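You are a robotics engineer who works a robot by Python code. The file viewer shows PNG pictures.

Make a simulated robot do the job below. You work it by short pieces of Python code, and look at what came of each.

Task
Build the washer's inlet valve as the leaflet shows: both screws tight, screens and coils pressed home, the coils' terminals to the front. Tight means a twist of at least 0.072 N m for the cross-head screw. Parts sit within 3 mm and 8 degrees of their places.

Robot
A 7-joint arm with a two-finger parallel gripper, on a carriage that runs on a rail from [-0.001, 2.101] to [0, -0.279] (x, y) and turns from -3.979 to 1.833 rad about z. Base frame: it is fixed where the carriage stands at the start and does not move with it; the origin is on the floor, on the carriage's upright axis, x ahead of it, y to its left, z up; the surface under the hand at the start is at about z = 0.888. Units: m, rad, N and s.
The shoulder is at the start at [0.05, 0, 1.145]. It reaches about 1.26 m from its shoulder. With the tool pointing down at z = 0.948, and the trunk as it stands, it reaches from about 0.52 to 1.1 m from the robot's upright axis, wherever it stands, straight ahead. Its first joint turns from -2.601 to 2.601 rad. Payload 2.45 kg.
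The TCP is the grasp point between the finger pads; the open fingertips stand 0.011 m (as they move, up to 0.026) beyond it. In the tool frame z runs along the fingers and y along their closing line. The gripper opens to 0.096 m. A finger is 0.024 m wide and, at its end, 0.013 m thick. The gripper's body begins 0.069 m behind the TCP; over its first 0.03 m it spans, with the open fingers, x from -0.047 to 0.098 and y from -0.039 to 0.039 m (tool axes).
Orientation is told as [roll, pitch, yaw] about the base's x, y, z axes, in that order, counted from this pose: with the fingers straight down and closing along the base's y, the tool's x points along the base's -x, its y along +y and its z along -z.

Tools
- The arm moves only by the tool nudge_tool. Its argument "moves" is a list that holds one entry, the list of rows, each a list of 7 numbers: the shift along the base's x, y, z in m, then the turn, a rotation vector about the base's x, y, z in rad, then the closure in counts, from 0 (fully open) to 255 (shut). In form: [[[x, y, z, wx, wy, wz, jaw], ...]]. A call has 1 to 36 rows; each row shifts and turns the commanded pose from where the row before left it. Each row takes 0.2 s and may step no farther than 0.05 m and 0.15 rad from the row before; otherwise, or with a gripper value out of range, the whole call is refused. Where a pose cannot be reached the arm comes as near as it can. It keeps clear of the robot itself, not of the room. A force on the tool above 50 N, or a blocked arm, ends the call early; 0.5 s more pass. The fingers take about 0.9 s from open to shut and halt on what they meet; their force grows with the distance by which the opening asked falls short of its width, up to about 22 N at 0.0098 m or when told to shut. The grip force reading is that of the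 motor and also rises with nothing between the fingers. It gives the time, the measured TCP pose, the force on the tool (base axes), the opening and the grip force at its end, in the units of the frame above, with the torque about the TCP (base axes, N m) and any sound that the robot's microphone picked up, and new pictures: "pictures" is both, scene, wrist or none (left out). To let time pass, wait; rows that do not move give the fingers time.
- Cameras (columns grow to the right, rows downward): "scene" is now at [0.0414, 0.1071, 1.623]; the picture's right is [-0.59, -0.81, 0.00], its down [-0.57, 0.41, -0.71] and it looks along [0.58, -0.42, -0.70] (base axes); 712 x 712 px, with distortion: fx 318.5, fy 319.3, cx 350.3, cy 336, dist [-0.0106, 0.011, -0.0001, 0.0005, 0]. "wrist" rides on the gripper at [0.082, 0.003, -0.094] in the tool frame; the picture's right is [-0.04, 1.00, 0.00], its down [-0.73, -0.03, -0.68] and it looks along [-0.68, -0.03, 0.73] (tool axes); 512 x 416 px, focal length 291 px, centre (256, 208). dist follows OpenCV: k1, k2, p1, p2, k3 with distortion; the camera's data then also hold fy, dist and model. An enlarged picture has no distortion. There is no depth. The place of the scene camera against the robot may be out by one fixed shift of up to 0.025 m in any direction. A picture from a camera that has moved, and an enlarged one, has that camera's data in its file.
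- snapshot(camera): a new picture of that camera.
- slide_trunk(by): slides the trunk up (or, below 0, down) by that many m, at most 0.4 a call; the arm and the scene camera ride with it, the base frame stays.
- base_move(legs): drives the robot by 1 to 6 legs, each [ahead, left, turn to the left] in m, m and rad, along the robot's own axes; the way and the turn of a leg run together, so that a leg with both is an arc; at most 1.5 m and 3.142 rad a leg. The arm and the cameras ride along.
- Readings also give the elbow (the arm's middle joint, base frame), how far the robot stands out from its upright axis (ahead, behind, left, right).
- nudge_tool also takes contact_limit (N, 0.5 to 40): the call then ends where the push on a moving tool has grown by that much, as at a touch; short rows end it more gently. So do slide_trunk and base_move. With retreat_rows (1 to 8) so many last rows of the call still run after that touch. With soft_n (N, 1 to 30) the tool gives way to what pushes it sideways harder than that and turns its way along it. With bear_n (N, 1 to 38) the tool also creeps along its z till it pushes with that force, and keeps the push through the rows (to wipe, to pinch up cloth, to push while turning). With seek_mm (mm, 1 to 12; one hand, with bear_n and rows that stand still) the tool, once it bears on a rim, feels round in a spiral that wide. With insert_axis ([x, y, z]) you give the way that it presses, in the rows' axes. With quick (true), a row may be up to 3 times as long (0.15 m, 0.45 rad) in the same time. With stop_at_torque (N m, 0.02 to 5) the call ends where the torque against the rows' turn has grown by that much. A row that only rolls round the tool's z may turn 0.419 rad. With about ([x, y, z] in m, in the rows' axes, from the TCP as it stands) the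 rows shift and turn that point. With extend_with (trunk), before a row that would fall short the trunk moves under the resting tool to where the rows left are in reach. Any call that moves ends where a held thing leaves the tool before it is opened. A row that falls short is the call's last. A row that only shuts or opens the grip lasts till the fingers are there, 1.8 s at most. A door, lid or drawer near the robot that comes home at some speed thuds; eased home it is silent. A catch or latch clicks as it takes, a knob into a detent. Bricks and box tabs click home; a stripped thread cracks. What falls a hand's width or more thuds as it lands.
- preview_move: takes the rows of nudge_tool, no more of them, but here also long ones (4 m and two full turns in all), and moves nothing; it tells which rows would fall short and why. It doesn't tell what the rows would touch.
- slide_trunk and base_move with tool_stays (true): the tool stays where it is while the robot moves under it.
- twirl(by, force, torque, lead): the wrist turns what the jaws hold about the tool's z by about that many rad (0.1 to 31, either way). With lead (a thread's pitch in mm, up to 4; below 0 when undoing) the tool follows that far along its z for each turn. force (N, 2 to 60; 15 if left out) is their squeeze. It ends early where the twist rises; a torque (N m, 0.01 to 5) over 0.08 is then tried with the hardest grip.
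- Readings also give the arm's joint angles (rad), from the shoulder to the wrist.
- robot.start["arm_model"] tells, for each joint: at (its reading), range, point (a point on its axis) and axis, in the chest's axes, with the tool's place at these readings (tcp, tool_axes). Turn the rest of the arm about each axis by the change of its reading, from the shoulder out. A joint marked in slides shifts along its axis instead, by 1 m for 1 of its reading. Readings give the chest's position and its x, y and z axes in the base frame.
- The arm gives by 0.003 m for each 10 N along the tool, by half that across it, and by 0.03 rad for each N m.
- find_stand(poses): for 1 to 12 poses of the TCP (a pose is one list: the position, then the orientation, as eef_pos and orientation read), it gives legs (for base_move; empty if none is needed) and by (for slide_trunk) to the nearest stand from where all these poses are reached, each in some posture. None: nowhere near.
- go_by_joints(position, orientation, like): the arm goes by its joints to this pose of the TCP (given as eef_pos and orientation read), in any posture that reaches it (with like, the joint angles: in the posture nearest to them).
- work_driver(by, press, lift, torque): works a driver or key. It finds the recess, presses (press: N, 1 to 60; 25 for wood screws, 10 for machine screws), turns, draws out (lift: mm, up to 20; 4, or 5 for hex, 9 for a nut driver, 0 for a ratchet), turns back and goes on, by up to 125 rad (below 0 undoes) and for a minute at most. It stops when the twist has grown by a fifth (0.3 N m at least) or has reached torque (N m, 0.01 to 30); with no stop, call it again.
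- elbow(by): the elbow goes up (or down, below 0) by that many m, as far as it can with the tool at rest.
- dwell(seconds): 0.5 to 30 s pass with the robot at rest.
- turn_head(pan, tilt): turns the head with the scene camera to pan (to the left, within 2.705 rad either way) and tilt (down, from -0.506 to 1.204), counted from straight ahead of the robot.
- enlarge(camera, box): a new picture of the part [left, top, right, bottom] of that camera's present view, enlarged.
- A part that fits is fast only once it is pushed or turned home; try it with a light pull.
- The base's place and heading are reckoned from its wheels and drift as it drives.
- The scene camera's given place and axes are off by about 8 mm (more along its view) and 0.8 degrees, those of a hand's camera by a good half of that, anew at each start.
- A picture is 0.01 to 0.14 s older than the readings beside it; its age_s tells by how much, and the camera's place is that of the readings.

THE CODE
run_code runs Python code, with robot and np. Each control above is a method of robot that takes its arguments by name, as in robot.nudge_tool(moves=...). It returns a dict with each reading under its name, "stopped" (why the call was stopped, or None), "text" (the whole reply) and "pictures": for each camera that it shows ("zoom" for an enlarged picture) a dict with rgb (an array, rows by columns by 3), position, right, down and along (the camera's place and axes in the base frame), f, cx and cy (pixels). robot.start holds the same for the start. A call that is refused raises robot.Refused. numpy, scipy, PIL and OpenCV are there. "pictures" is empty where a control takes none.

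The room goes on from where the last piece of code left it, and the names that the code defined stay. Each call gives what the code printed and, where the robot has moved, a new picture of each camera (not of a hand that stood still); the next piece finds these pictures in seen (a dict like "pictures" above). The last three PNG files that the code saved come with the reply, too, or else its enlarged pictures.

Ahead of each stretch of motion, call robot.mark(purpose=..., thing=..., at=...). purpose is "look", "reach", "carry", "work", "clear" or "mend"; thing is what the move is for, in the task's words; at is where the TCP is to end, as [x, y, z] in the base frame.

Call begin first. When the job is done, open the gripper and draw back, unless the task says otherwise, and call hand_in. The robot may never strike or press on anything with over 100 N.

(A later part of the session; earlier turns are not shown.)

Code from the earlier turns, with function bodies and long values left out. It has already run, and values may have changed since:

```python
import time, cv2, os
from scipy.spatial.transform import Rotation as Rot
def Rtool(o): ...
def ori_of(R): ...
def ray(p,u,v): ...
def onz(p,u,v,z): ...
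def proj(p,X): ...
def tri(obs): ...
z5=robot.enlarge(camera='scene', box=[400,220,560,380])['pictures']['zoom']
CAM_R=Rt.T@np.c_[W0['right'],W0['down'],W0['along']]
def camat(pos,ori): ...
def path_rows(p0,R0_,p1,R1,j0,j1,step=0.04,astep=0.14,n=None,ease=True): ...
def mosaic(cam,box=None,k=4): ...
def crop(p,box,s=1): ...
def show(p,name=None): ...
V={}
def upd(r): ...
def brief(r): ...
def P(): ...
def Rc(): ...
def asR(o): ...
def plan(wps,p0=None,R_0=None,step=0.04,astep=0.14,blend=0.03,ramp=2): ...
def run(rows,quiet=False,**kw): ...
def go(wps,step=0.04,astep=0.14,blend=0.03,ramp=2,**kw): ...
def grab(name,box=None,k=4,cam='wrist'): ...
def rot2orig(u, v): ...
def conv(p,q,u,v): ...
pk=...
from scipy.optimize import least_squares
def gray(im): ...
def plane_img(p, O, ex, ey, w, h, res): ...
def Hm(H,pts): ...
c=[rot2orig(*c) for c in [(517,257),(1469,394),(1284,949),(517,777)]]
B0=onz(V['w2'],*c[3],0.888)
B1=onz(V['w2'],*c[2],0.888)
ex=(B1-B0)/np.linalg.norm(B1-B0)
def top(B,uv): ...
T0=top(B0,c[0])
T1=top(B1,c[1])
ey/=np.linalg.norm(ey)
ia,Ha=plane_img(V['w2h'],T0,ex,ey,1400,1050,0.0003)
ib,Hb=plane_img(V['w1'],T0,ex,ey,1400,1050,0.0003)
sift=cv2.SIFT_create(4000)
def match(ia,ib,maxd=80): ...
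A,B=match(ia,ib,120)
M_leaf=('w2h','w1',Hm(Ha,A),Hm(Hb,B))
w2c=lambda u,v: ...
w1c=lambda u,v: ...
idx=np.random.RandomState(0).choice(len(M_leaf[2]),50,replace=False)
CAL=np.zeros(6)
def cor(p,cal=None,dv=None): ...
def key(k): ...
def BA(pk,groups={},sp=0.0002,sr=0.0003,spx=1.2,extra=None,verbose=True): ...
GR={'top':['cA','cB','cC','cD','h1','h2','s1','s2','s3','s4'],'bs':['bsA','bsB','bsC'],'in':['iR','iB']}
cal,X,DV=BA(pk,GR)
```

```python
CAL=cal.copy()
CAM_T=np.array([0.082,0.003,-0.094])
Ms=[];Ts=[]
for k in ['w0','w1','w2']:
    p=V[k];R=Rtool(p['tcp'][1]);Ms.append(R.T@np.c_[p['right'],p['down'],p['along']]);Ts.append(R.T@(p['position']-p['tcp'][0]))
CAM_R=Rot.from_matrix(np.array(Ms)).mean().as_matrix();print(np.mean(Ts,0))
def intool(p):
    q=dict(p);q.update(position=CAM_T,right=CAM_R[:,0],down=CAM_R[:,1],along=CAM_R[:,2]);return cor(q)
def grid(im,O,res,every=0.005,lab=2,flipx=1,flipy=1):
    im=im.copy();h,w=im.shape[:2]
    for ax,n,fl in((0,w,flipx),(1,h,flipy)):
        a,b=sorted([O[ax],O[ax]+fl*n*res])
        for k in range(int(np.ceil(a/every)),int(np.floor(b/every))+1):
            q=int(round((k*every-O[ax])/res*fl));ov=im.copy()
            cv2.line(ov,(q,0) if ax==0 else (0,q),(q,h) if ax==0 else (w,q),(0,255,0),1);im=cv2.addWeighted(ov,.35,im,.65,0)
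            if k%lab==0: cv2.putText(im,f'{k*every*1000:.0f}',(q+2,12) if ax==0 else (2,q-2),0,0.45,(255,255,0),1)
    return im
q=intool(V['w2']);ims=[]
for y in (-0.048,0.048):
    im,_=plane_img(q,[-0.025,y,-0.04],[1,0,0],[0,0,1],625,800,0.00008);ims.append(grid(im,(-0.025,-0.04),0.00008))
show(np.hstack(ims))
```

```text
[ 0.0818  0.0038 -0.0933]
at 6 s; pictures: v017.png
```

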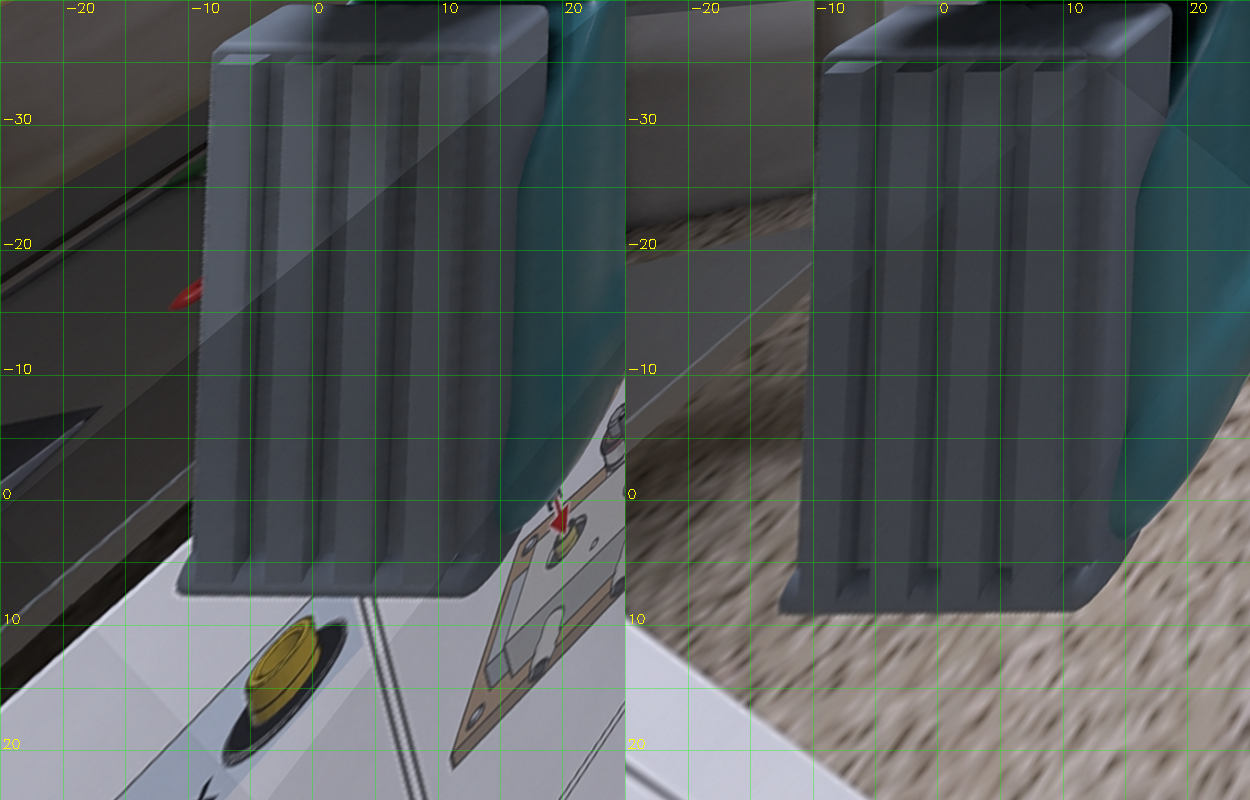

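```python
CAM_T=np.array([0.082,0.0033,-0.0937])
wr=lambda u,v:(u+1280,v); sc=lambda u,v:(u,v+150)
for n,a,b in [('scr1',wr(822,885),(240,471)),('sw1',wr(727,784),(359,480)),('sw2',wr(879,776),(274,520)),
 ('p1',wr(4,824),(723,296)),('p2',wr(166,819),(647,331)),('p3',wr(331,814),(567,369)),('p4',wr(497,808),(483,408)),
 ('Da',wr(479,668),(546,457)),('Db',wr(874,643),(351,559)),('Dc',(996,759),(866,275)),('Dd',wr(1019,794),(173,558)),
 ('B1',wr(141,348),(827,459)),('B2',wr(724,338),(585,578)),('R2',wr(224,644),(692,395)),
 ('Tb',wr(1097,436),(379,627)),('TB',(1030,1037),(764,159)),('bd1',(1210,983),(676,240)),('bd2',wr(853,956),(151,472)),
 ('ph1',wr(675,95),(675,657)),('ph2',wr(1087,82),(492,763)),('bdc1',(1190,998),(680,231)),('bdc2',wr(866,971),(131,471))]:
    pk[n]={'w0':a,'s0':sc(*b)}
pk['tubeA']['s0']=sc(870,128);pk['bsC']['s0']=sc(866,230)
def fit_scene():
    def res(c):
        out=[c[:3]/0.02,c[3:]/0.02];Z={}
        for n,d in pk.items():
            ss=[k for k in d if k[0]=='s']
            if not ss: continue
            if n in X:
                for k in ss: out.append(proj(cor(V[k],c),X[n])-d[k])
            else:
                o=[(cor(V[k],c if k[0]=='s' else CAL),*d[k]) for k in d];Y,_=tri(o);Z[n]=Y[2]
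                for p,u,v in o: out.append(proj(p,Y)-(u,v))
        for g in (['p1','p2','p3','p4'],['B1','B2','R2'],['Da','Db'],['bd1','bd2'],['bdc1','bdc2'],['sw1','sw2']):
            z=np.array([Z[n] for n in g if n in Z]);out.append((z-z.mean())/0.0003)
        return np.concatenate(out)
    s=least_squares(res,np.zeros(6),x_scale=1e-3,loss='soft_l1');print(s.x,np.sqrt(np.mean(s.fun**2)));return s.x
SCAL=fit_scene()
def C(k): return cor(V[k],SCAL if k[0]=='s' else CAL)
Y={}
for n,d in pk.items():
    if any(k[0]=='s' for k in d) and n not in X:
        Y[n],e=tri([(C(k),*d[k]) for k in d]);print(n,Y[n],np.round(np.array(e)*1e3,1))
Y['scr2']=onz(C('s0'),*sc(308,436),Y['scr1'][2]);print(Y['scr2'])
```

```text
[0.0055 0.0155 0.0047 0.0107 0.0043 0.0098] 0.8916633753347716
h2 [ 0.7464 -0.6169  0.9249] [0.2 0.2]
scr1 [ 0.7829 -0.126   0.9041] [0.4 0.4]
sw1 [ 0.7376 -0.173   0.9058] [0.2 0.2]
sw2 [ 0.7374 -0.1231  0.9053] [0.2 0.2]
p1 [ 0.7361 -0.4132  0.9169] [0.3 0.3]
p2 [ 0.7366 -0.3597  0.9166] [0.2 0.2]
p3 [ 0.7372 -0.3055  0.9158] [0.4 0.4]
p4 [ 0.7376 -0.2511  0.9153] [0.2 0.2]
Da [ 0.6924 -0.2625  0.9056] [0.4 0.4]
Db [ 0.6891 -0.1418  0.9048] [0.1 0.1]
Dc [ 0.7192 -0.5085  0.8982] [0.1 0.1]
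Dd [ 0.7492 -0.0703  0.9005] [0.2 0.2]
B1 [ 0.5884 -0.3718  0.9211] [0. 0.]
B2 [ 0.5921 -0.2219  0.922 ] [0.3 0.3]
R2 [ 0.6727 -0.3451  0.9207] [0.1 0.1]
Tb [ 0.6173 -0.1215  0.9311] [0.2 0.2]
TB [ 0.8211 -0.5094  0.9251] [0.9 0.9]
bd1 [ 0.8285 -0.4454  0.8875] [0.1 0.1]
bd2 [ 0.8295 -0.092   0.8876] [0.1 0.1]
ph1 [ 0.5419 -0.2395  0.8973] [0.1 0.1]
ph2 [ 0.5444 -0.1353  0.8913] [0.1 0.1]
bdc1 [ 0.8366 -0.454   0.8861] [0.2 0.2]
bdc2 [ 0.8379 -0.0838  0.8867] [0. 0.]
[ 0.7864 -0.1683  0.9041]
at 6 s; pictures: none, as the robot has not moved
```

```python
from scipy.ndimage import map_coordinates, gaussian_filter
def basis(n):
    n=np.array(n,float)/np.linalg.norm(n);a=np.cross([0,1,0],n) if abs(n[1])<0.9 else np.cross([1,0,0],n);a/=np.linalg.norm(a);return a,np.cross(n,a),n
def circ(c,r,n=(0,0,1),a0=0,a1=360,N=90):
    a,b,_=basis(n);t=np.radians(np.linspace(a0,a1,N));return np.array(c)+r*(np.outer(np.cos(t),a)+np.outer(np.sin(t),b))
def view(p,c,half,size=600):
    c=np.array(c,float);u,v=proj(p,c);d=(c-p['position'])@p['along'];h=half*p['f']/d
    return crop(p,[u-h,v-h,u-h+int(2*h),v-h+int(2*h)],size/int(2*h)+1e-9)
def draw(q,curves,col=(0,255,0),dots=True):
    im=q['rgb'].copy()
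    for cv_ in curves:
        uv=np.atleast_2d(proj(q,cv_))
        if dots:
            for u,v in uv: cv2.circle(im,(int(round(u*8)),int(round(v*8))),8,col,-1,cv2.LINE_AA,3)
        else: cv2.polylines(im,[np.int32(uv*8)],False,col,1,cv2.LINE_AA,3)
    q=dict(q);q['rgb']=im;return q
def tile(ims,cols=3):
    ims=[i['rgb'] if isinstance(i,dict) else i for i in ims];h=max(i.shape[0] for i in ims);w=max(i.shape[1] for i in ims)
    out=np.zeros((h*((len(ims)+cols-1)//cols),w*min(cols,len(ims)),3),np.uint8)
    for k,i in enumerate(ims): out[k//cols*h:k//cols*h+i.shape[0],k%cols*w:k%cols*w+i.shape[1]]=i
    return out
def topview(p,c,half,size=600,every=0.005):
    res=2*half/size;O=np.array([c[0]-half,c[1]+half,c[2]])
    im,_=plane_img(p,O,[1,0,0],[0,-1,0],size,size,res);return grid(im,O[:2],res,every,flipy=-1)
def sideview(p,c,half,size=600,every=0.005):
    # vertical plane through c, facing the camera
    d=np.array(c)-p['position'];e=np.array([d[1],-d[0],0]);e/=np.linalg.norm(e);res=2*half/size
    im,_=plane_img(p,np.array(c)-e*half+[0,0,half],e,[0,0,-1],size,size,res);return grid(im,(-half,c[2]+half),res,every,flipy=-1)
s0=C('s0');s2=C('s2');w0=C('w0');w1h=C('w1h')
show(tile([sideview(s0,Y[n]-[0,0,0.012],0.03) for n in ['scr1','Db','Tb','B2','sw1','p4']]))
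show(tile([topview(w1h,X['s3'],0.02),topview(w1h,X['iB'],0.02),topview(w0,X['s3'],0.02),topview(w0,X['iB'],0.02),sideview(s2,X['iB'],0.02),sideview(s2,X['s4'],0.02)]))
z5c=cor(z5,SCAL)
print('leaf top corners',tri([(z5c,227,321),(C('w2'),*c[1])]),tri([(z5c,676,114),(C('w2'),*c[0])]))
for n,uv in dict(e1=(620,470),e2=(215,708),e3=(420,590)).items(): print(n,onz(z5c,*uv,0.882))
print('drv',onz(w1h,175,1256,0.897),onz(w1h,458,1274,0.897),onz(w1h,743,1288,0.897),tri([(w1h,175,1256),(C('w2'),*rot2orig(468,861))]))
print('edge',onz(w1h,100,1297,0.882),onz(w1h,850,1314,0.882))
```

```text
leaf top corners (array([ 0.395 , -0.4664,  1.1446]), [0.0002664884274535744, 0.0002664884274534913]) (array([ 0.3706, -0.8881,  1.1434]), [0.0002815146166864681, 0.0002815146166869642])
e1 [ 0.2935 -0.8821  0.882 ]
e2 [ 0.3247 -0.4581  0.882 ]
e3 [ 0.3087 -0.6533  0.882 ]
drv [ 0.5722 -0.8942  0.897 ] [ 0.673  -0.8996  0.897 ] [ 0.7759 -0.9031  0.897 ] (array([ 0.5708, -0.9035,  0.8872]), [0.0005094452167081107, 0.00050944521670794])
edge [ 0.5421 -0.9298  0.882 ] [ 0.8239 -0.9293  0.882 ]
at 6 s; pictures: v018.png, v019.png
```

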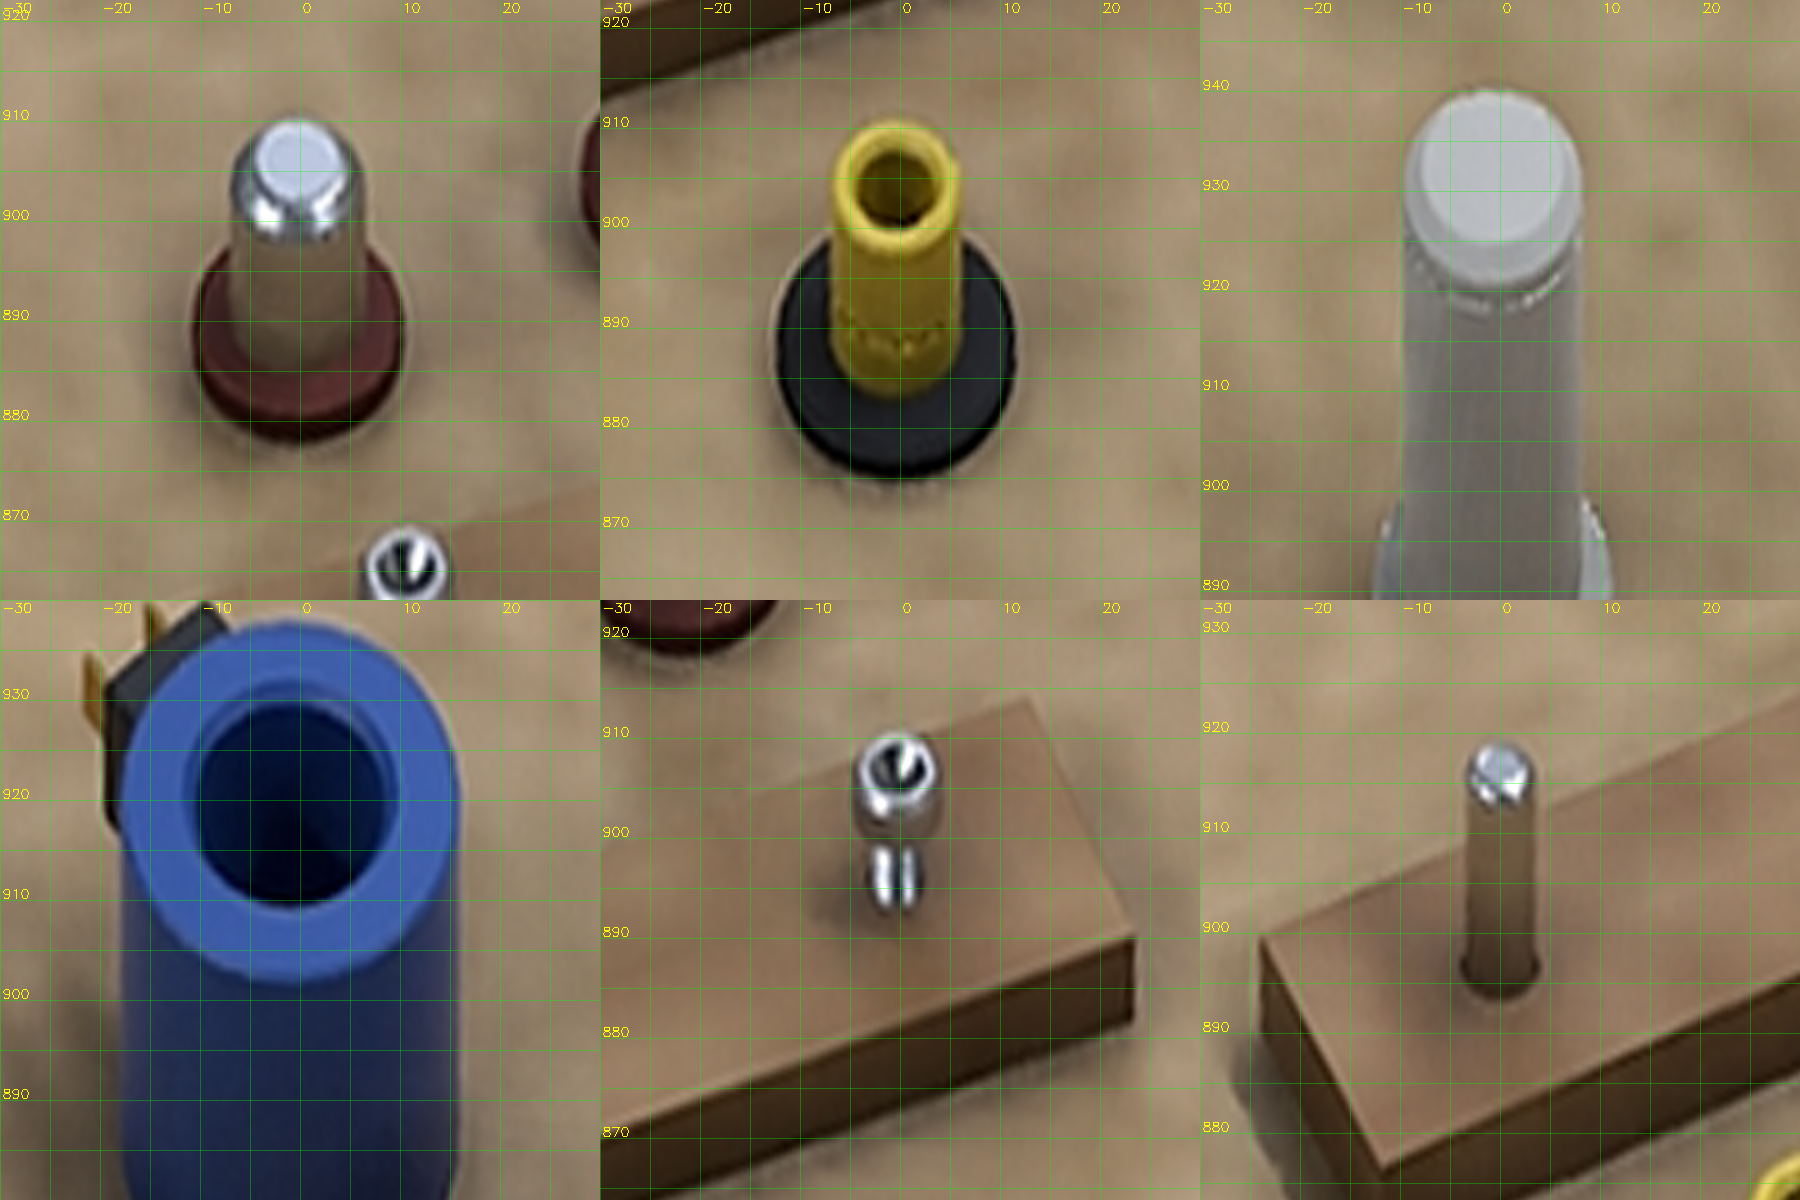

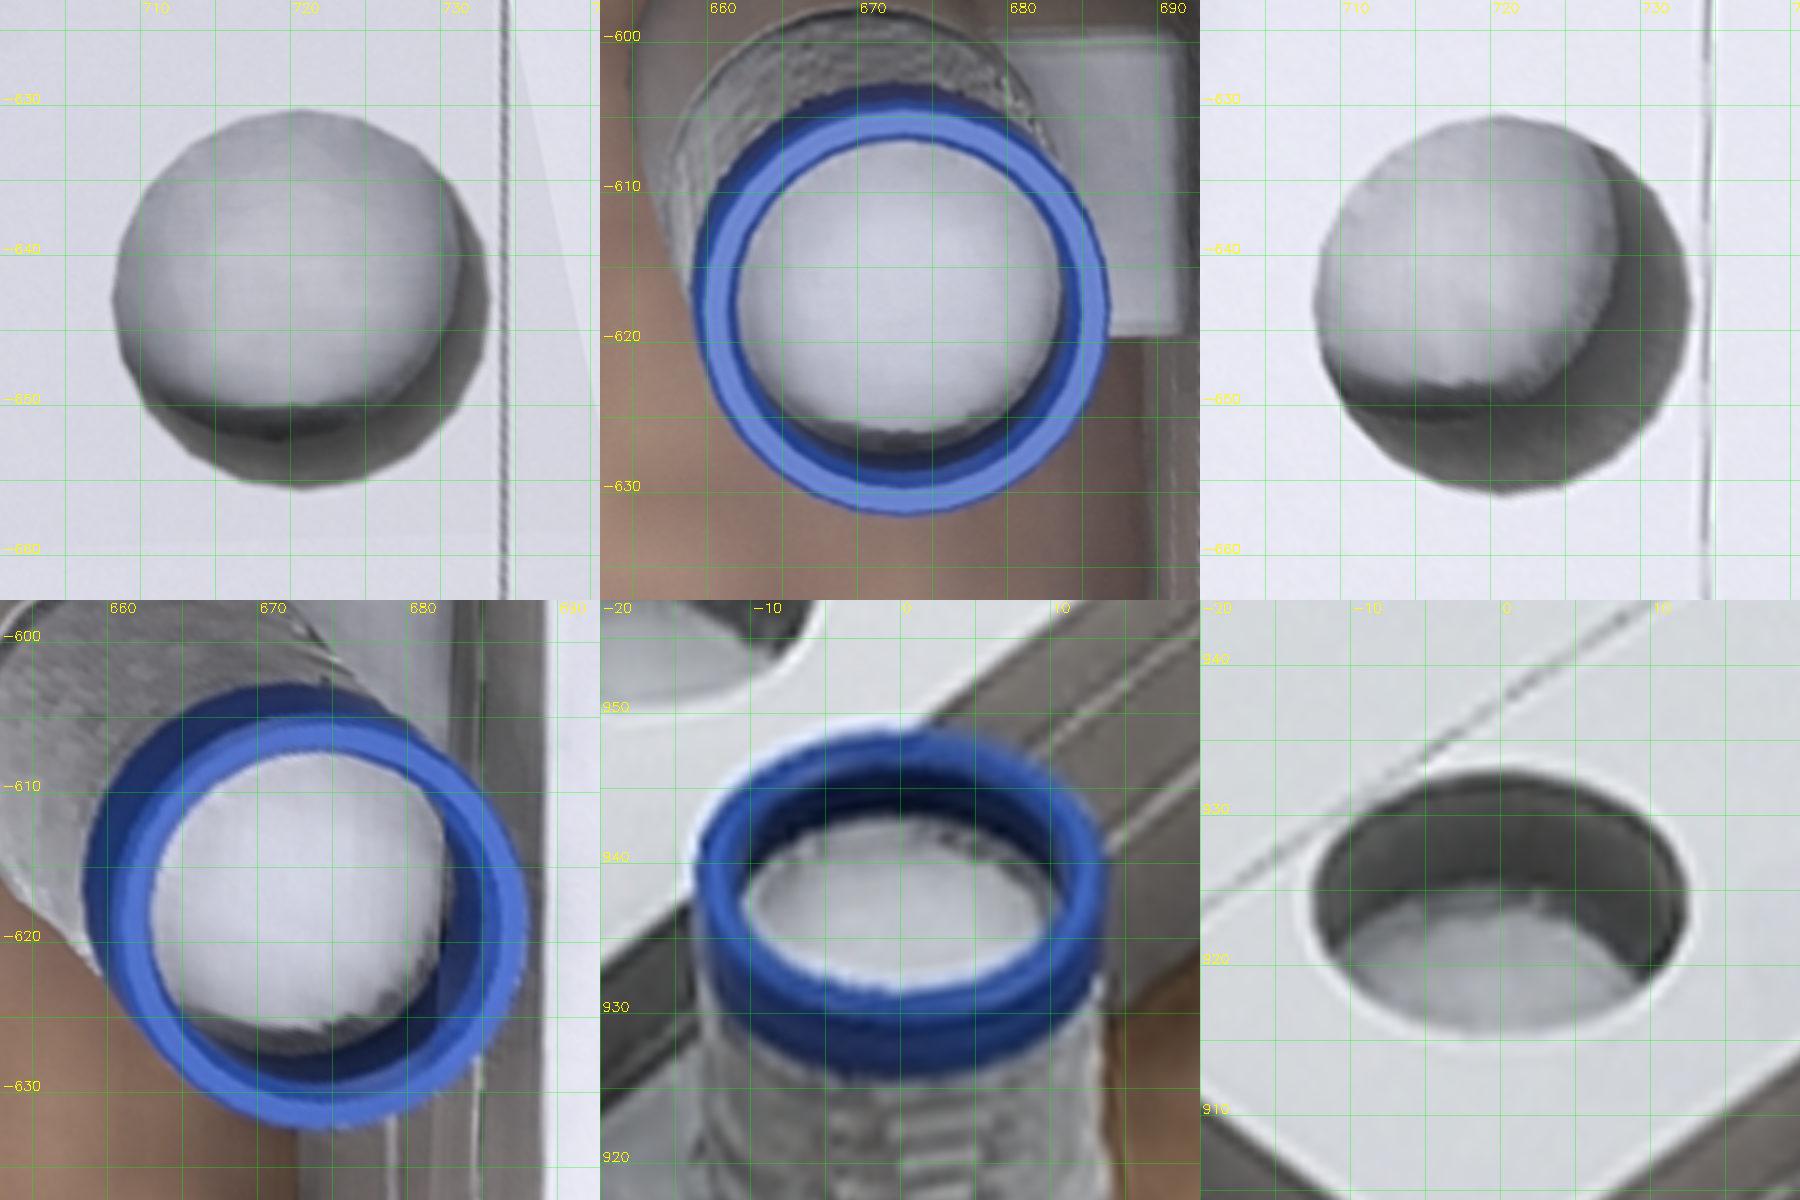

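```python
V['s3']=mosaic('scene',[180,30,600,600],3)
s3=C('s3')
S=np.array([0.0507,-0.0007,1.1461]);W=P()+[0,0,0.2166];e=(W-S)/np.linalg.norm(W-S);lat=np.cross([0,0,1],e);lat/=np.linalg.norm(lat);up=np.cross(e,lat)
print(np.linalg.norm(W-S))
im,_=plane_img(s3,S+lat*0.15,e,-lat,1800,500,0.0006);im=grid(im,(0,0.15),0.0006,0.025,flipy=-1)
show(im)
im,_=plane_img(s3,[0.25,0.1,0.882],[1,0,0],[0,-1,0],1000,1000,0.0007);show(grid(im,(0.25,0.1),0.0007,0.05,1,flipy=-1))
```

```text
0.9858865249104484
at 6 s; pictures: v020.png, v021.png
```

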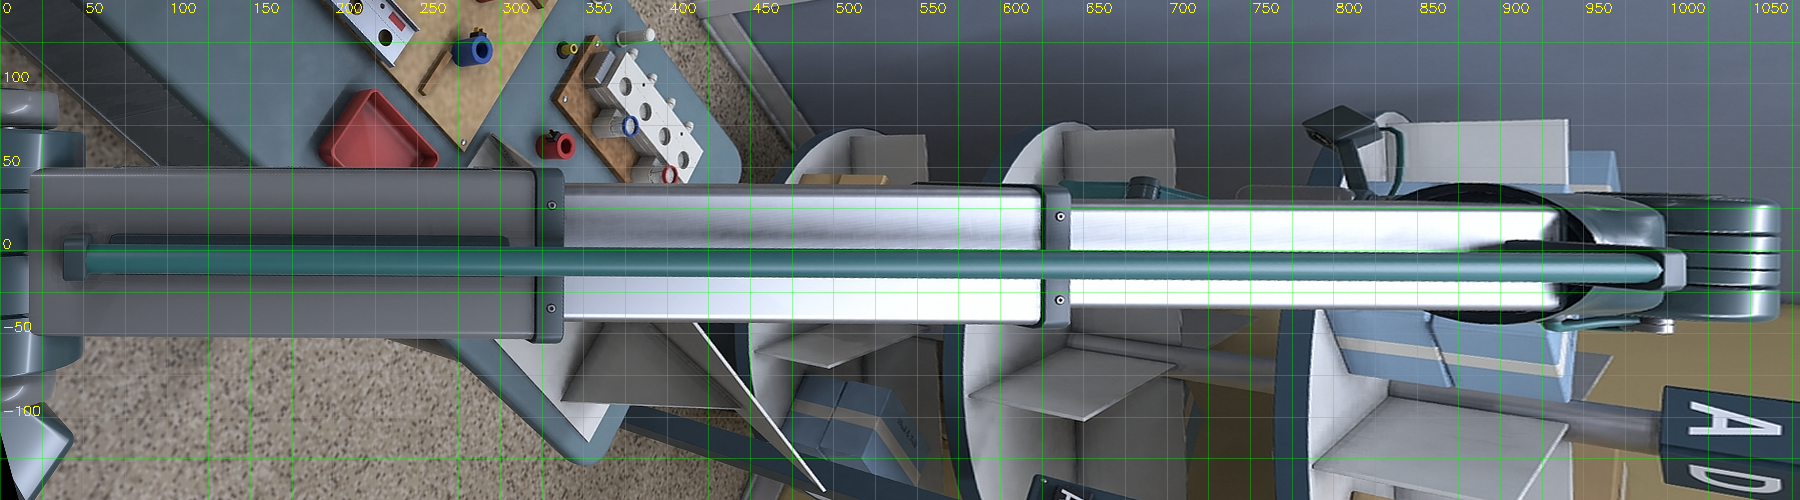

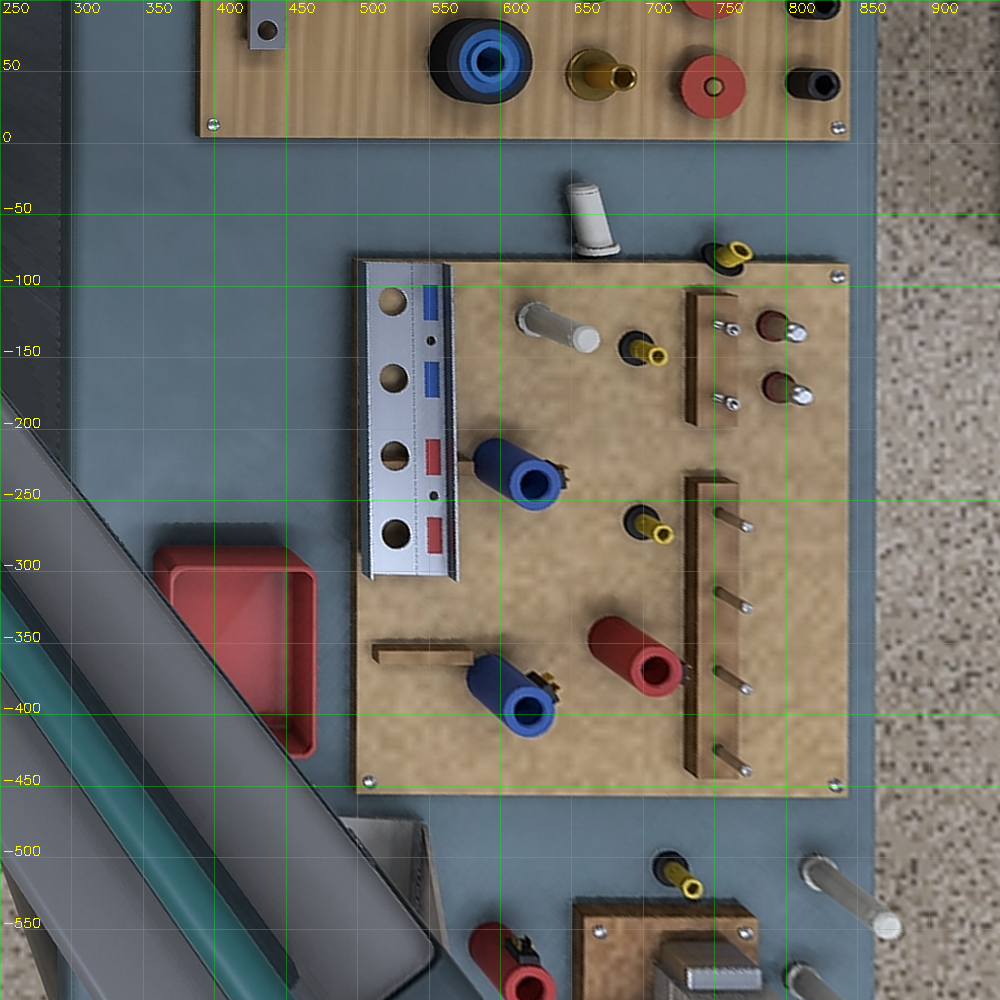

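```python
LEAF=np.vstack([np.linspace([0.395,-0.4664,1.1446],[0.3706,-0.8881,1.1434],60),np.linspace([0.395,-0.4664,1.1446],[0.547,-0.476,0.884],60)])
SH=[np.array([0.0507,-0.0007,1.1461])]
def boomclear(p,R,S=None):
    S=SH[0] if S is None else S
    W=np.array(p)-R[:,2]*0.2166;Lb=np.linalg.norm(W-S);e=(W-S)/Lb;lat=np.cross([0,0,1],e);lat/=np.linalg.norm(lat);up=np.cross(e,lat)
    d=LEAF-S;a=d@e;m=(a>0)&(a<Lb)
    if not m.any(): return 1.,Lb
    dx=np.abs(d@lat)[m]-0.040;dz=np.abs(d@up)[m]-0.046
    return float(np.min(np.where((dx<0)&(dz<0),np.maximum(dx,dz),np.hypot(np.maximum(dx,0),np.maximum(dz,0))))),Lb
def checkrows(rows):
    p=P();R=Rc();out=[]
    for r_ in rows:
        p=p+r_[:3];R=Rot.from_rotvec(r_[3:6]).as_matrix()@R;out.append(boomclear(p,R))
    out=np.array(out);return out[:,0].min(),out[:,1].max()
robot.mark(purpose='reach',thing='screen',at=[0.7864,-0.1683,0.921])
r=upd(robot.slide_trunk(by=0.06,tool_stays=True));print(r['text'])
SH[0]=np.array(r['chest position'])+[0.05,0,0]
YW=-np.pi/2
for n in ['iR','s1']: print(n,boomclear([X[n][0],X[n][1],0.955],asR(YW)))
rows=plan([((0.7864,-0.1683,1.0),YW,170),((0.7864,-0.1683,0.955),YW,170)],blend=0.04)
print(len(rows),checkrows(rows))
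r=run(rows);print(r['text'])
```

```text
time_s: 7.7
eef_pos: [0.6117, -0.7004, 1.3392]
orientation: [0.0, 0.002, -2.946]
force: [0.3, -1.1, 0.6]
wrist_torque: [0.0, 0.04, -0.04]
opening: 0.0961
finger_force: 0.0
joint angles: [0.895, 1.946, 0.25, 0.255, 0.003, -1.944, 2.053]
elbow: [0.5512, -0.6292, 1.5194]
trunk travel left (down, up): [-0.71, 0.0]
robot x, y, heading: [-0.0004, 0.0008, 0.001]
stands out: [0.719, 0.218, 2.311, 0.77]
chest position: [0.0005, 0.0006, 1.2028]
chest axes: [[1.0, 0.0, 0.0], [0.0, 1.0, 0.0], [0.0, 0.0, 1.0]]
head pan, tilt: [-0.628, 0.778]
iR (0.0019189188396199972, np.float64(0.953455561978354))
s1 (0.011686417148067186, np.float64(1.0043188409807084))
20 (np.float64(0.19440467565490901), np.float64(0.9566356162175952))
t 12.1 pos [0.7873, -0.1673, 0.9557] ori [0.003, -0.004, -1.577] F [-0.6, 0.1, -0.4] T [-0.02, -0.03, -0.01] open 0.032 grip 0.0 stopped None
   joints allow a turn about the tool's z of: [1.571, -4.363]
time_s: 12.1
eef_pos: [0.7873, -0.1673, 0.9557]
orientation: [0.003, -0.004, -1.577]
force: [-0.6, 0.1, -0.4]
wrist_torque: [-0.02, -0.03, -0.01]
opening: 0.032
finger_force: 0.0
joint angles: [0.223, 1.531, 0.145, 0.15, -0.003, -1.527, 1.353]
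elbow: [0.6899, -0.1434, 1.1737]
joints allow a turn about the tool's z of: [1.571, -4.363]
trunk travel left (down, up): [-0.71, 0.0]
robot x, y, heading: [-0.0004, 0.0008, 0.001]
stands out: [0.831, 0.219, 2.311, 0.489]
chest position: [0.0005, 0.0006, 1.2026]
chest axes: [[1.0, 0.0, 0.0], [0.0, 1.0, 0.0], [0.0, 0.0, 1.0]]
head pan, tilt: [-0.628, 0.778]
at 12 s; pictures: scene, wrist
```

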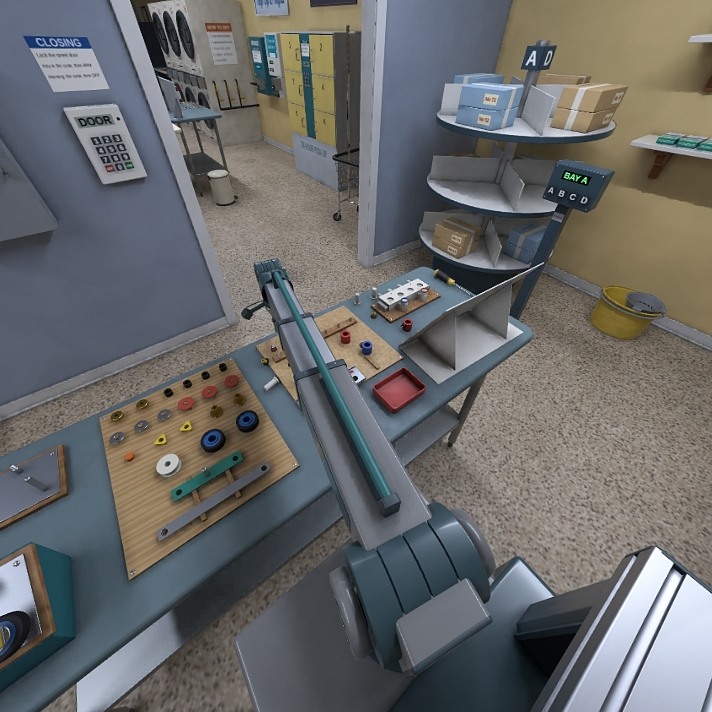

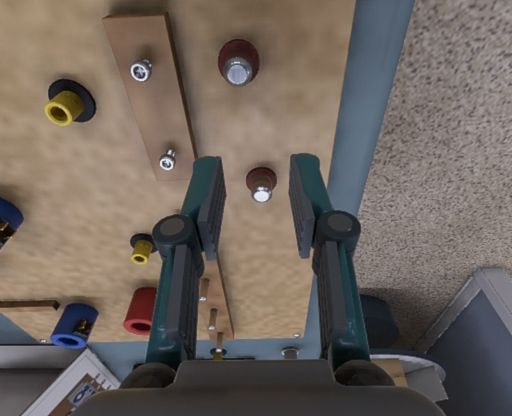

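```python
g=grab('w3',[20,0,380,370],4)
grab('s4',[340,250,480,350],6,cam='scene')
w3=C('w3')
pts=[circ(Y[n],0.004,N=16) for n in ['scr1','scr2','sw1','sw2','Da','Db','p1','p2','p3','p4','B1','R2']]
show(draw(w3,pts));show(crop(V['s4'],[0,0,840,600],1.5))
def tcp_from_cam(p):
    M=np.c_[p['right'],p['down'],p['along']];R=M@CAM_R.T;u,_,vt=np.linalg.svd(R);R=u@vt
    return p['position']-R@CAM_T,R
t_,R_=tcp_from_cam(V['w3']);print(t_,ori_of(R_))
```

```text
[ 0.7891 -0.168   0.9558] [ 0.0028 -0.004  -1.574 ]
at 12 s; pictures: v022.png, v023.png
```

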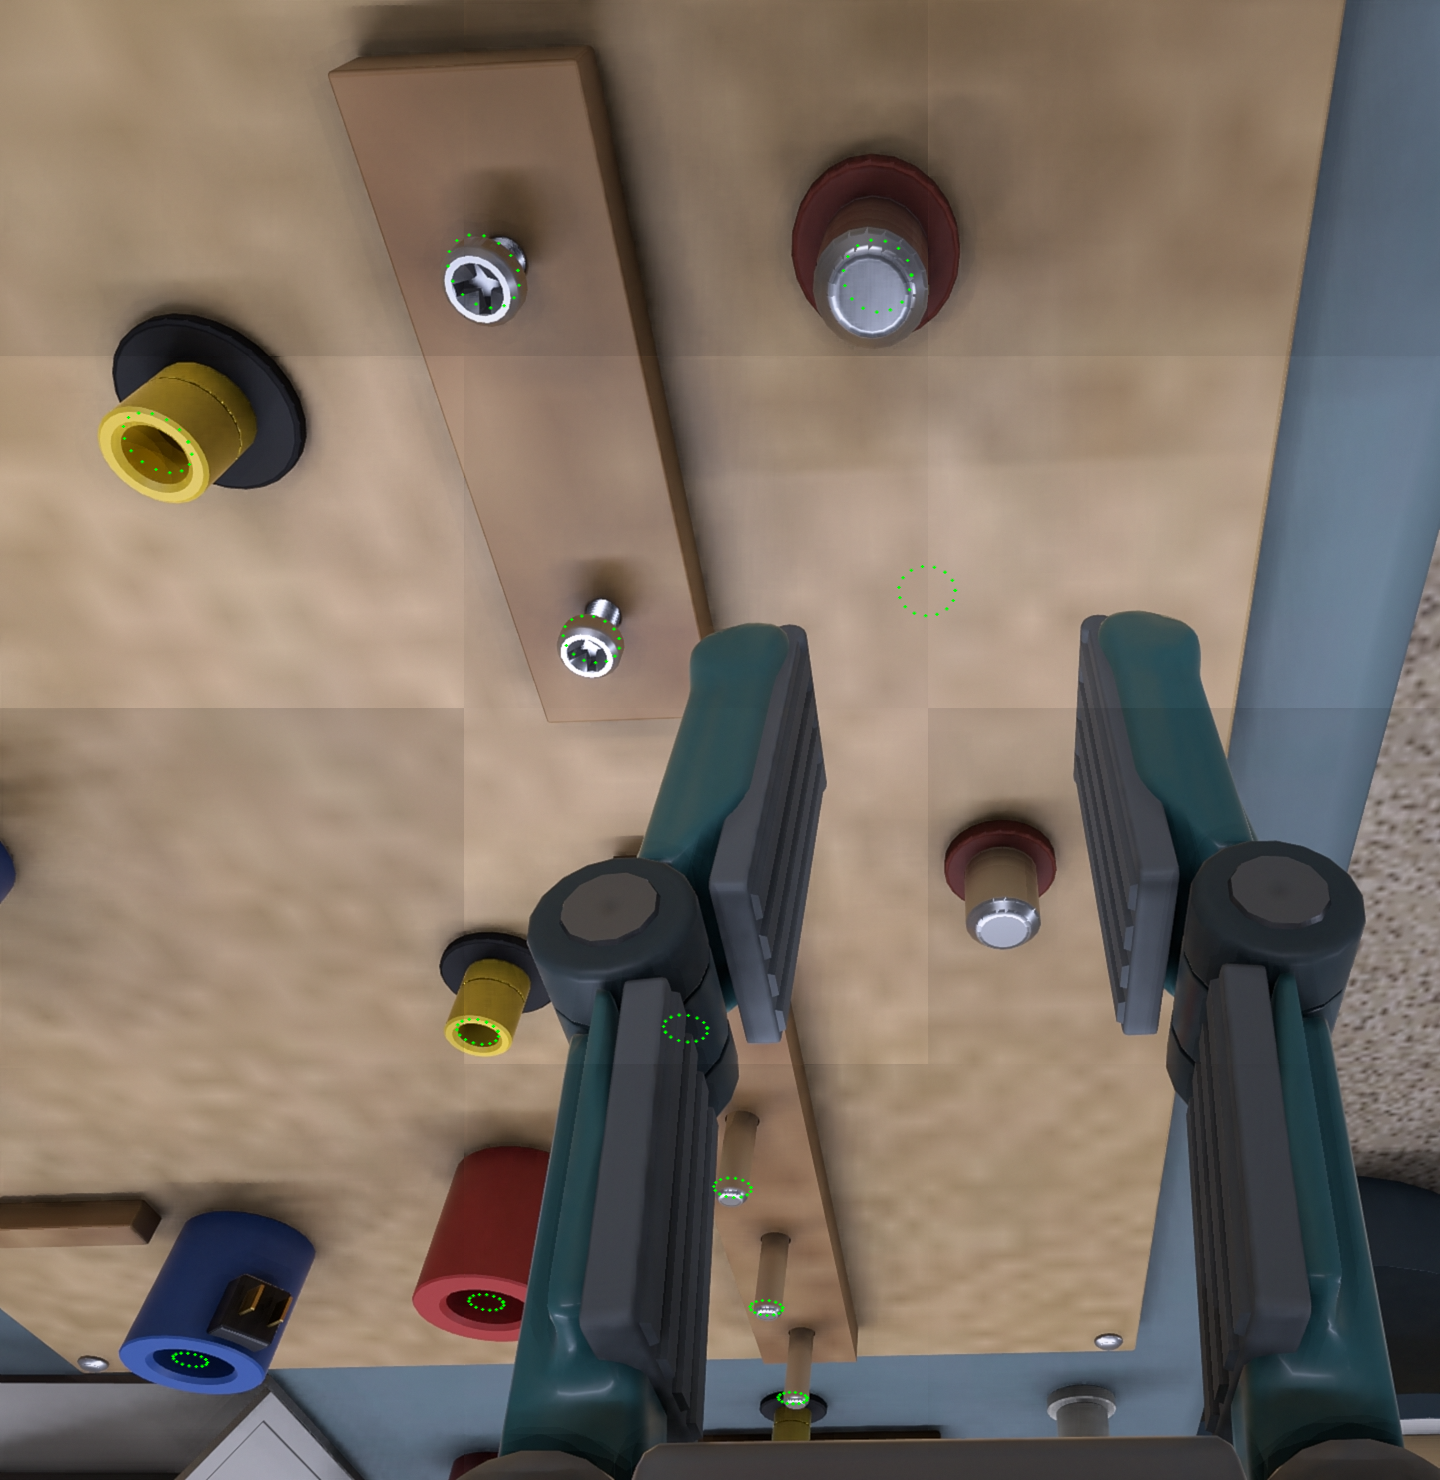

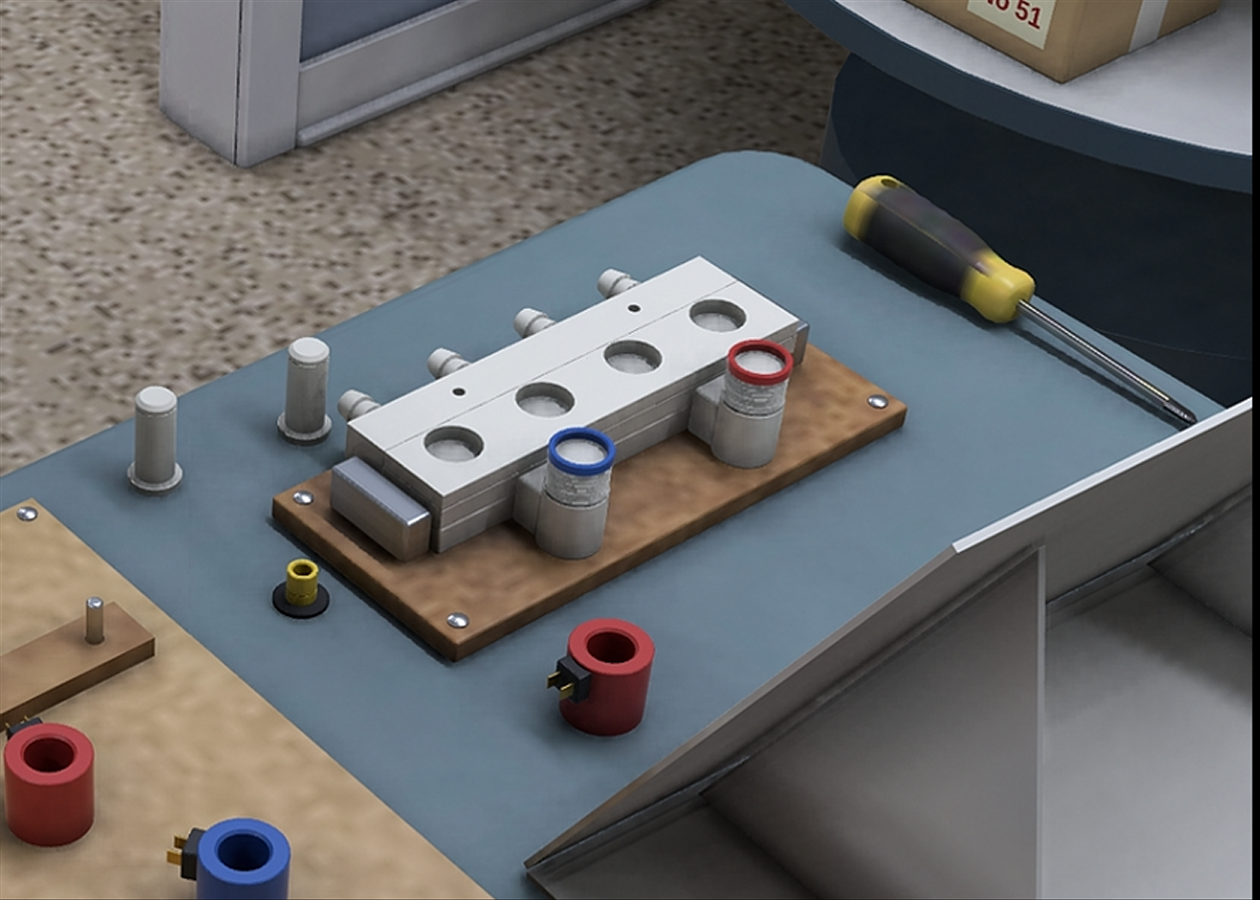

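```python
def fitc(p,c,r,n=(0,0,1),w=0.001,arcs=((0,360),),sign=0,chan=None,fixr=False,it=3,N=120,sig=1.0,ret=False):
    """fit a circle lying in the plane through c; sign +1: brighter outside, -1: brighter inside, 0: any colour edge"""
    c=np.array(c,float);a,b,nn=basis(n);im=p['rgb'].astype(np.float32)
    if chan is not None: im=(im@np.array(chan,np.float32))[...,None]
    elif sign: im=im.mean(2,keepdims=True)
    t=np.radians(np.concatenate([np.arange(a0,a1,360/N) for a0,a1 in arcs]));D=np.outer(np.cos(t),a)+np.outer(np.sin(t),b)
    for k in range(it):
        ww=w if k==0 else max(w*0.5,0.0003) if k==1 else max(w*0.35,0.00025)
        s=np.linspace(-ww,ww,41);Pw=c+D[:,None,:]*(r+s)[None,:,None]
        uv=proj(p,Pw.reshape(-1,3));prof=np.stack([map_coordinates(im[...,ch],[uv[:,1],uv[:,0]],order=1,mode='nearest') for ch in range(im.shape[2])],-1).reshape(len(t),41,-1)
        pxs=np.median(np.linalg.norm(np.diff(uv.reshape(len(t),41,2),axis=1),axis=2))
        g=gaussian_filter(prof,(0.6,max(sig/pxs,0.7),0),order=(0,1,0),mode='nearest')
        g=np.linalg.norm(g,axis=2) if not sign else sign*g[...,0]
        j=np.clip(g.argmax(1),1,39);i=np.arange(len(t));y0,y1,y2=g[i,j-1],g[i,j],g[i,j+1]
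        off=np.clip(0.5*(y0-y2)/(y0-2*y1+y2-1e-9),-1,1);rr=r+s[j]+off*(s[1]-s[0]);wt=np.clip(y1/np.median(np.abs(y1)),0,1)*((j>1)&(j<39))
        E=np.c_[np.cos(t)*rr,np.sin(t)*rr]*1e3
        f=lambda x:(np.hypot(E[:,0]-x[0],E[:,1]-x[1])-(r*1e3 if fixr else x[2]))*wt
        so=least_squares(f,[0,0,r*1e3],loss='cauchy',f_scale=0.08 if k else 0.25)
        Ew=c+np.outer(E[:,0],a)*1e-3+np.outer(E[:,1],b)*1e-3
        c=c+a*so.x[0]*1e-3+b*so.x[1]*1e-3
        if not fixr: r=so.x[2]*1e-3
    q=float(np.mean((np.abs(so.fun)<0.12)&(wt>0.2)))
    return (c,r,q,Ew) if ret else (c,r,q)
for n,uv in dict(scr1=(870,295),sw2=(479,289),sw1=(588,655),Db=(155,454),Da=(479,1036),p3=(732,1196),p2=(767,1312),p1=(795,1401),B1=(193,1365),bd1=(1108,1341)).items(): pk[n]['w3']=uv
ims=[]
for n,r0 in [('scr1',0.0043),('sw2',0.0034),('sw1',0.0034),('Db',0.0065),('Da',0.0065),('B1',0.017)]:
    for k in ('w0','w3'):
        p=C(k);c0=onz(p,*pk[n][k],Y[n][2]+0.0005);c_,r_,q_=fitc(p,c0,r0,w=0.0008)
        print(n,k,c_,round(r_*1e3,2),q_);ims.append(draw(view(p,c_,r0*2.0,300),[circ(c_,r_,N=24),c_]))
show(tile(ims,4))
```

```text
scr1 w0 [ 0.7828 -0.1261  0.9046] 4.51 0.6416666666666667
scr1 w3 [ 0.7819 -0.1281  0.9046] 4.26 0.9166666666666666
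sw2 w0 [ 0.7372 -0.123   0.9058] 3.54 0.9166666666666666
sw2 w3 [ 0.7363 -0.1249  0.9058] 2.91 0.9583333333333334
sw1 w0 [ 0.7379 -0.1728  0.9063] 3.28 0.9333333333333333
sw1 w3 [ 0.7369 -0.1755  0.9063] 3.3 0.8583333333333333
Db w0 [ 0.6887 -0.1423  0.9053] 6.47 1.0
Db w3 [ 0.6881 -0.1433  0.9053] 6.51 0.9916666666666667
Da w0 [ 0.6917 -0.2631  0.9061] 6.47 1.0
Da w3 [ 0.6924 -0.2633  0.9061] 6.52 1.0
B1 w0 [ 0.5886 -0.372   0.9216] 16.93 1.0
B1 w3 [ 0.5882 -0.374   0.9216] 17.22 0.9416666666666667
at 12 s; pictures: v024.png
```

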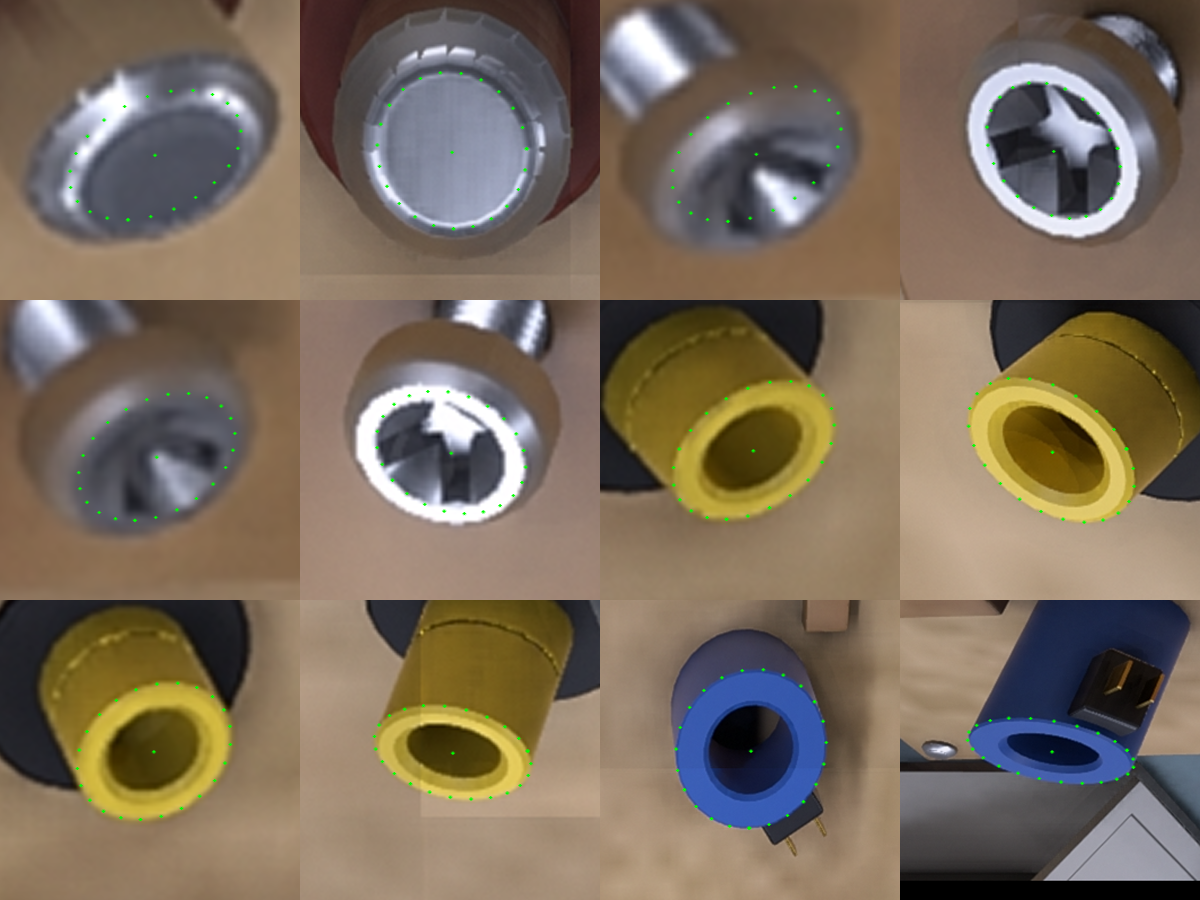

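```python
XX={**Y,**X}
def refine(n,k,r0,z=None,**kw):
    p=C(k);z=XX[n][2] if z is None else z
    c0=onz(p,*pk[n][k],z);c_,r_,q_=fitc(p,c0,r0,**kw);pk[n][k]=tuple(proj(p,c_));return c_,r_,q_
for n,r0 in [('Db',.0065),('Da',.0065),('Dc',.0065),('B1',.017),('coilR1',.017),('s1',.0126),('s2',.0126),('s3',.0126),('s4',.0126),('h1',.0026),('h2',.0026)]:
    for k in pk[n]:
        if k[0]=='w': c_,r_,q_=refine(n,k,r0,w=0.0008);print(n,k,c_,round(r_*1e3,2),round(q_,2))
for n in ['scr1','sw1','sw2','p1','p2','p3']: pk[n].pop('w3')
GR['dia']=['Da','Db']
cal,X,DV=BA(pk,GR,sp=0.0005,sr=0.0008,spx=0.8)
print('tool frame shift',CAM_R@cal[:3],'turn',CAM_R@cal[3:])
for n in X:
    if n[:2]!='lf' and n[0]!='d': print(n,X[n])
```

```text
Db w0 [ 0.689  -0.1419  0.9048] 6.48 1.0
Db w3 [ 0.6878 -0.1435  0.9048] 6.53 0.99
Da w0 [ 0.692  -0.2629  0.9056] 6.48 1.0
Da w3 [ 0.692  -0.2639  0.9056] 6.55 1.0
Dc w0 [ 0.7191 -0.5091  0.8982] 6.48 1.0
B1 w0 [ 0.5888 -0.3719  0.9211] 16.95 1.0
B1 w3 [ 0.5874 -0.3751  0.9211] 17.28 0.94
coilR1 w0 [ 0.5962 -0.5648  0.9125] 16.92 0.93
coilR1 w1h [ 0.5959 -0.5644  0.9125] 16.78 0.95
coilR1 w2 [ 0.5955 -0.5638  0.9125] 16.98 1.0
s1 w0 [ 0.7204 -0.7475  0.9243] 12.51 1.0
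s1 w1h [ 0.7205 -0.7471  0.9243] 12.55 1.0
s2 w0 [ 0.7206 -0.6954  0.9243] 12.54 1.0
s2 w1h [ 0.7206 -0.695   0.9243] 12.56 1.0
s3 w0 [ 0.7208 -0.6434  0.9243] 12.54 1.0
s3 w1h [ 0.7207 -0.643   0.9243] 12.57 1.0
s4 w0 [ 0.7209 -0.5913  0.9243] 12.55 1.0
s4 w1h [ 0.7208 -0.5909  0.9243] 12.56 1.0
h1 w0 [ 0.7466 -0.7216  0.9243] 2.6 1.0
h1 w1h [ 0.7466 -0.7211  0.9243] 2.65 1.0
h2 w1h [ 0.7466 -0.6168  0.9249] 2.7 1.0
cal mm,mrad [ 0.4652 -2.1576 -1.9531  8.2383 -2.4566  1.7656] sd [1.1499 4.464  4.8209 1.5347 2.6117 2.7395] rms 0.3364785696070302
w0 [ 0.12  0.04 -0.02 -0.2   0.08  0.43]
w1 [-0.14  0.06  0.51  0.    0.05 -0.51]
w2 [ 0.06 -0.13 -0.41 -0.13 -0.07  0.41]
w3 [-0.04  0.02 -0.02 -0.09 -0.11 -0.36]
tool frame shift [0.0029 0.0006 0.    ] turn [0.0003 0.0083 0.003 ]
bsA [ 0.6595 -0.7947  0.892 ]
bsB [ 0.661  -0.5441  0.8919]
bsC [ 0.7613 -0.5446  0.892 ]
cA [ 0.6963 -0.7745  0.924 ]
cB [ 0.6971 -0.5647  0.924 ]
cC [ 0.759 -0.565  0.924]
cD [ 0.7584 -0.7753  0.924 ]
h1 [ 0.7464 -0.7223  0.924 ]
s1 [ 0.7202 -0.7482  0.924 ]
s2 [ 0.7205 -0.696   0.924 ]
s3 [ 0.7208 -0.6439  0.924 ]
s4 [ 0.7211 -0.5917  0.924 ]
iR [ 0.6723 -0.7223  0.937 ]
iB [ 0.6731 -0.6178  0.937 ]
coilR1 [ 0.596  -0.5645  0.9133]
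tubeA [ 0.811  -0.5866  0.9212]
Da [ 0.6924 -0.2632  0.9065]
Db [ 0.6891 -0.143   0.9065]
B1 [ 0.5889 -0.3719  0.9225]
bd1 [ 0.8271 -0.4457  0.8893]
at 12 s; pictures: none, as the robot has not moved
```

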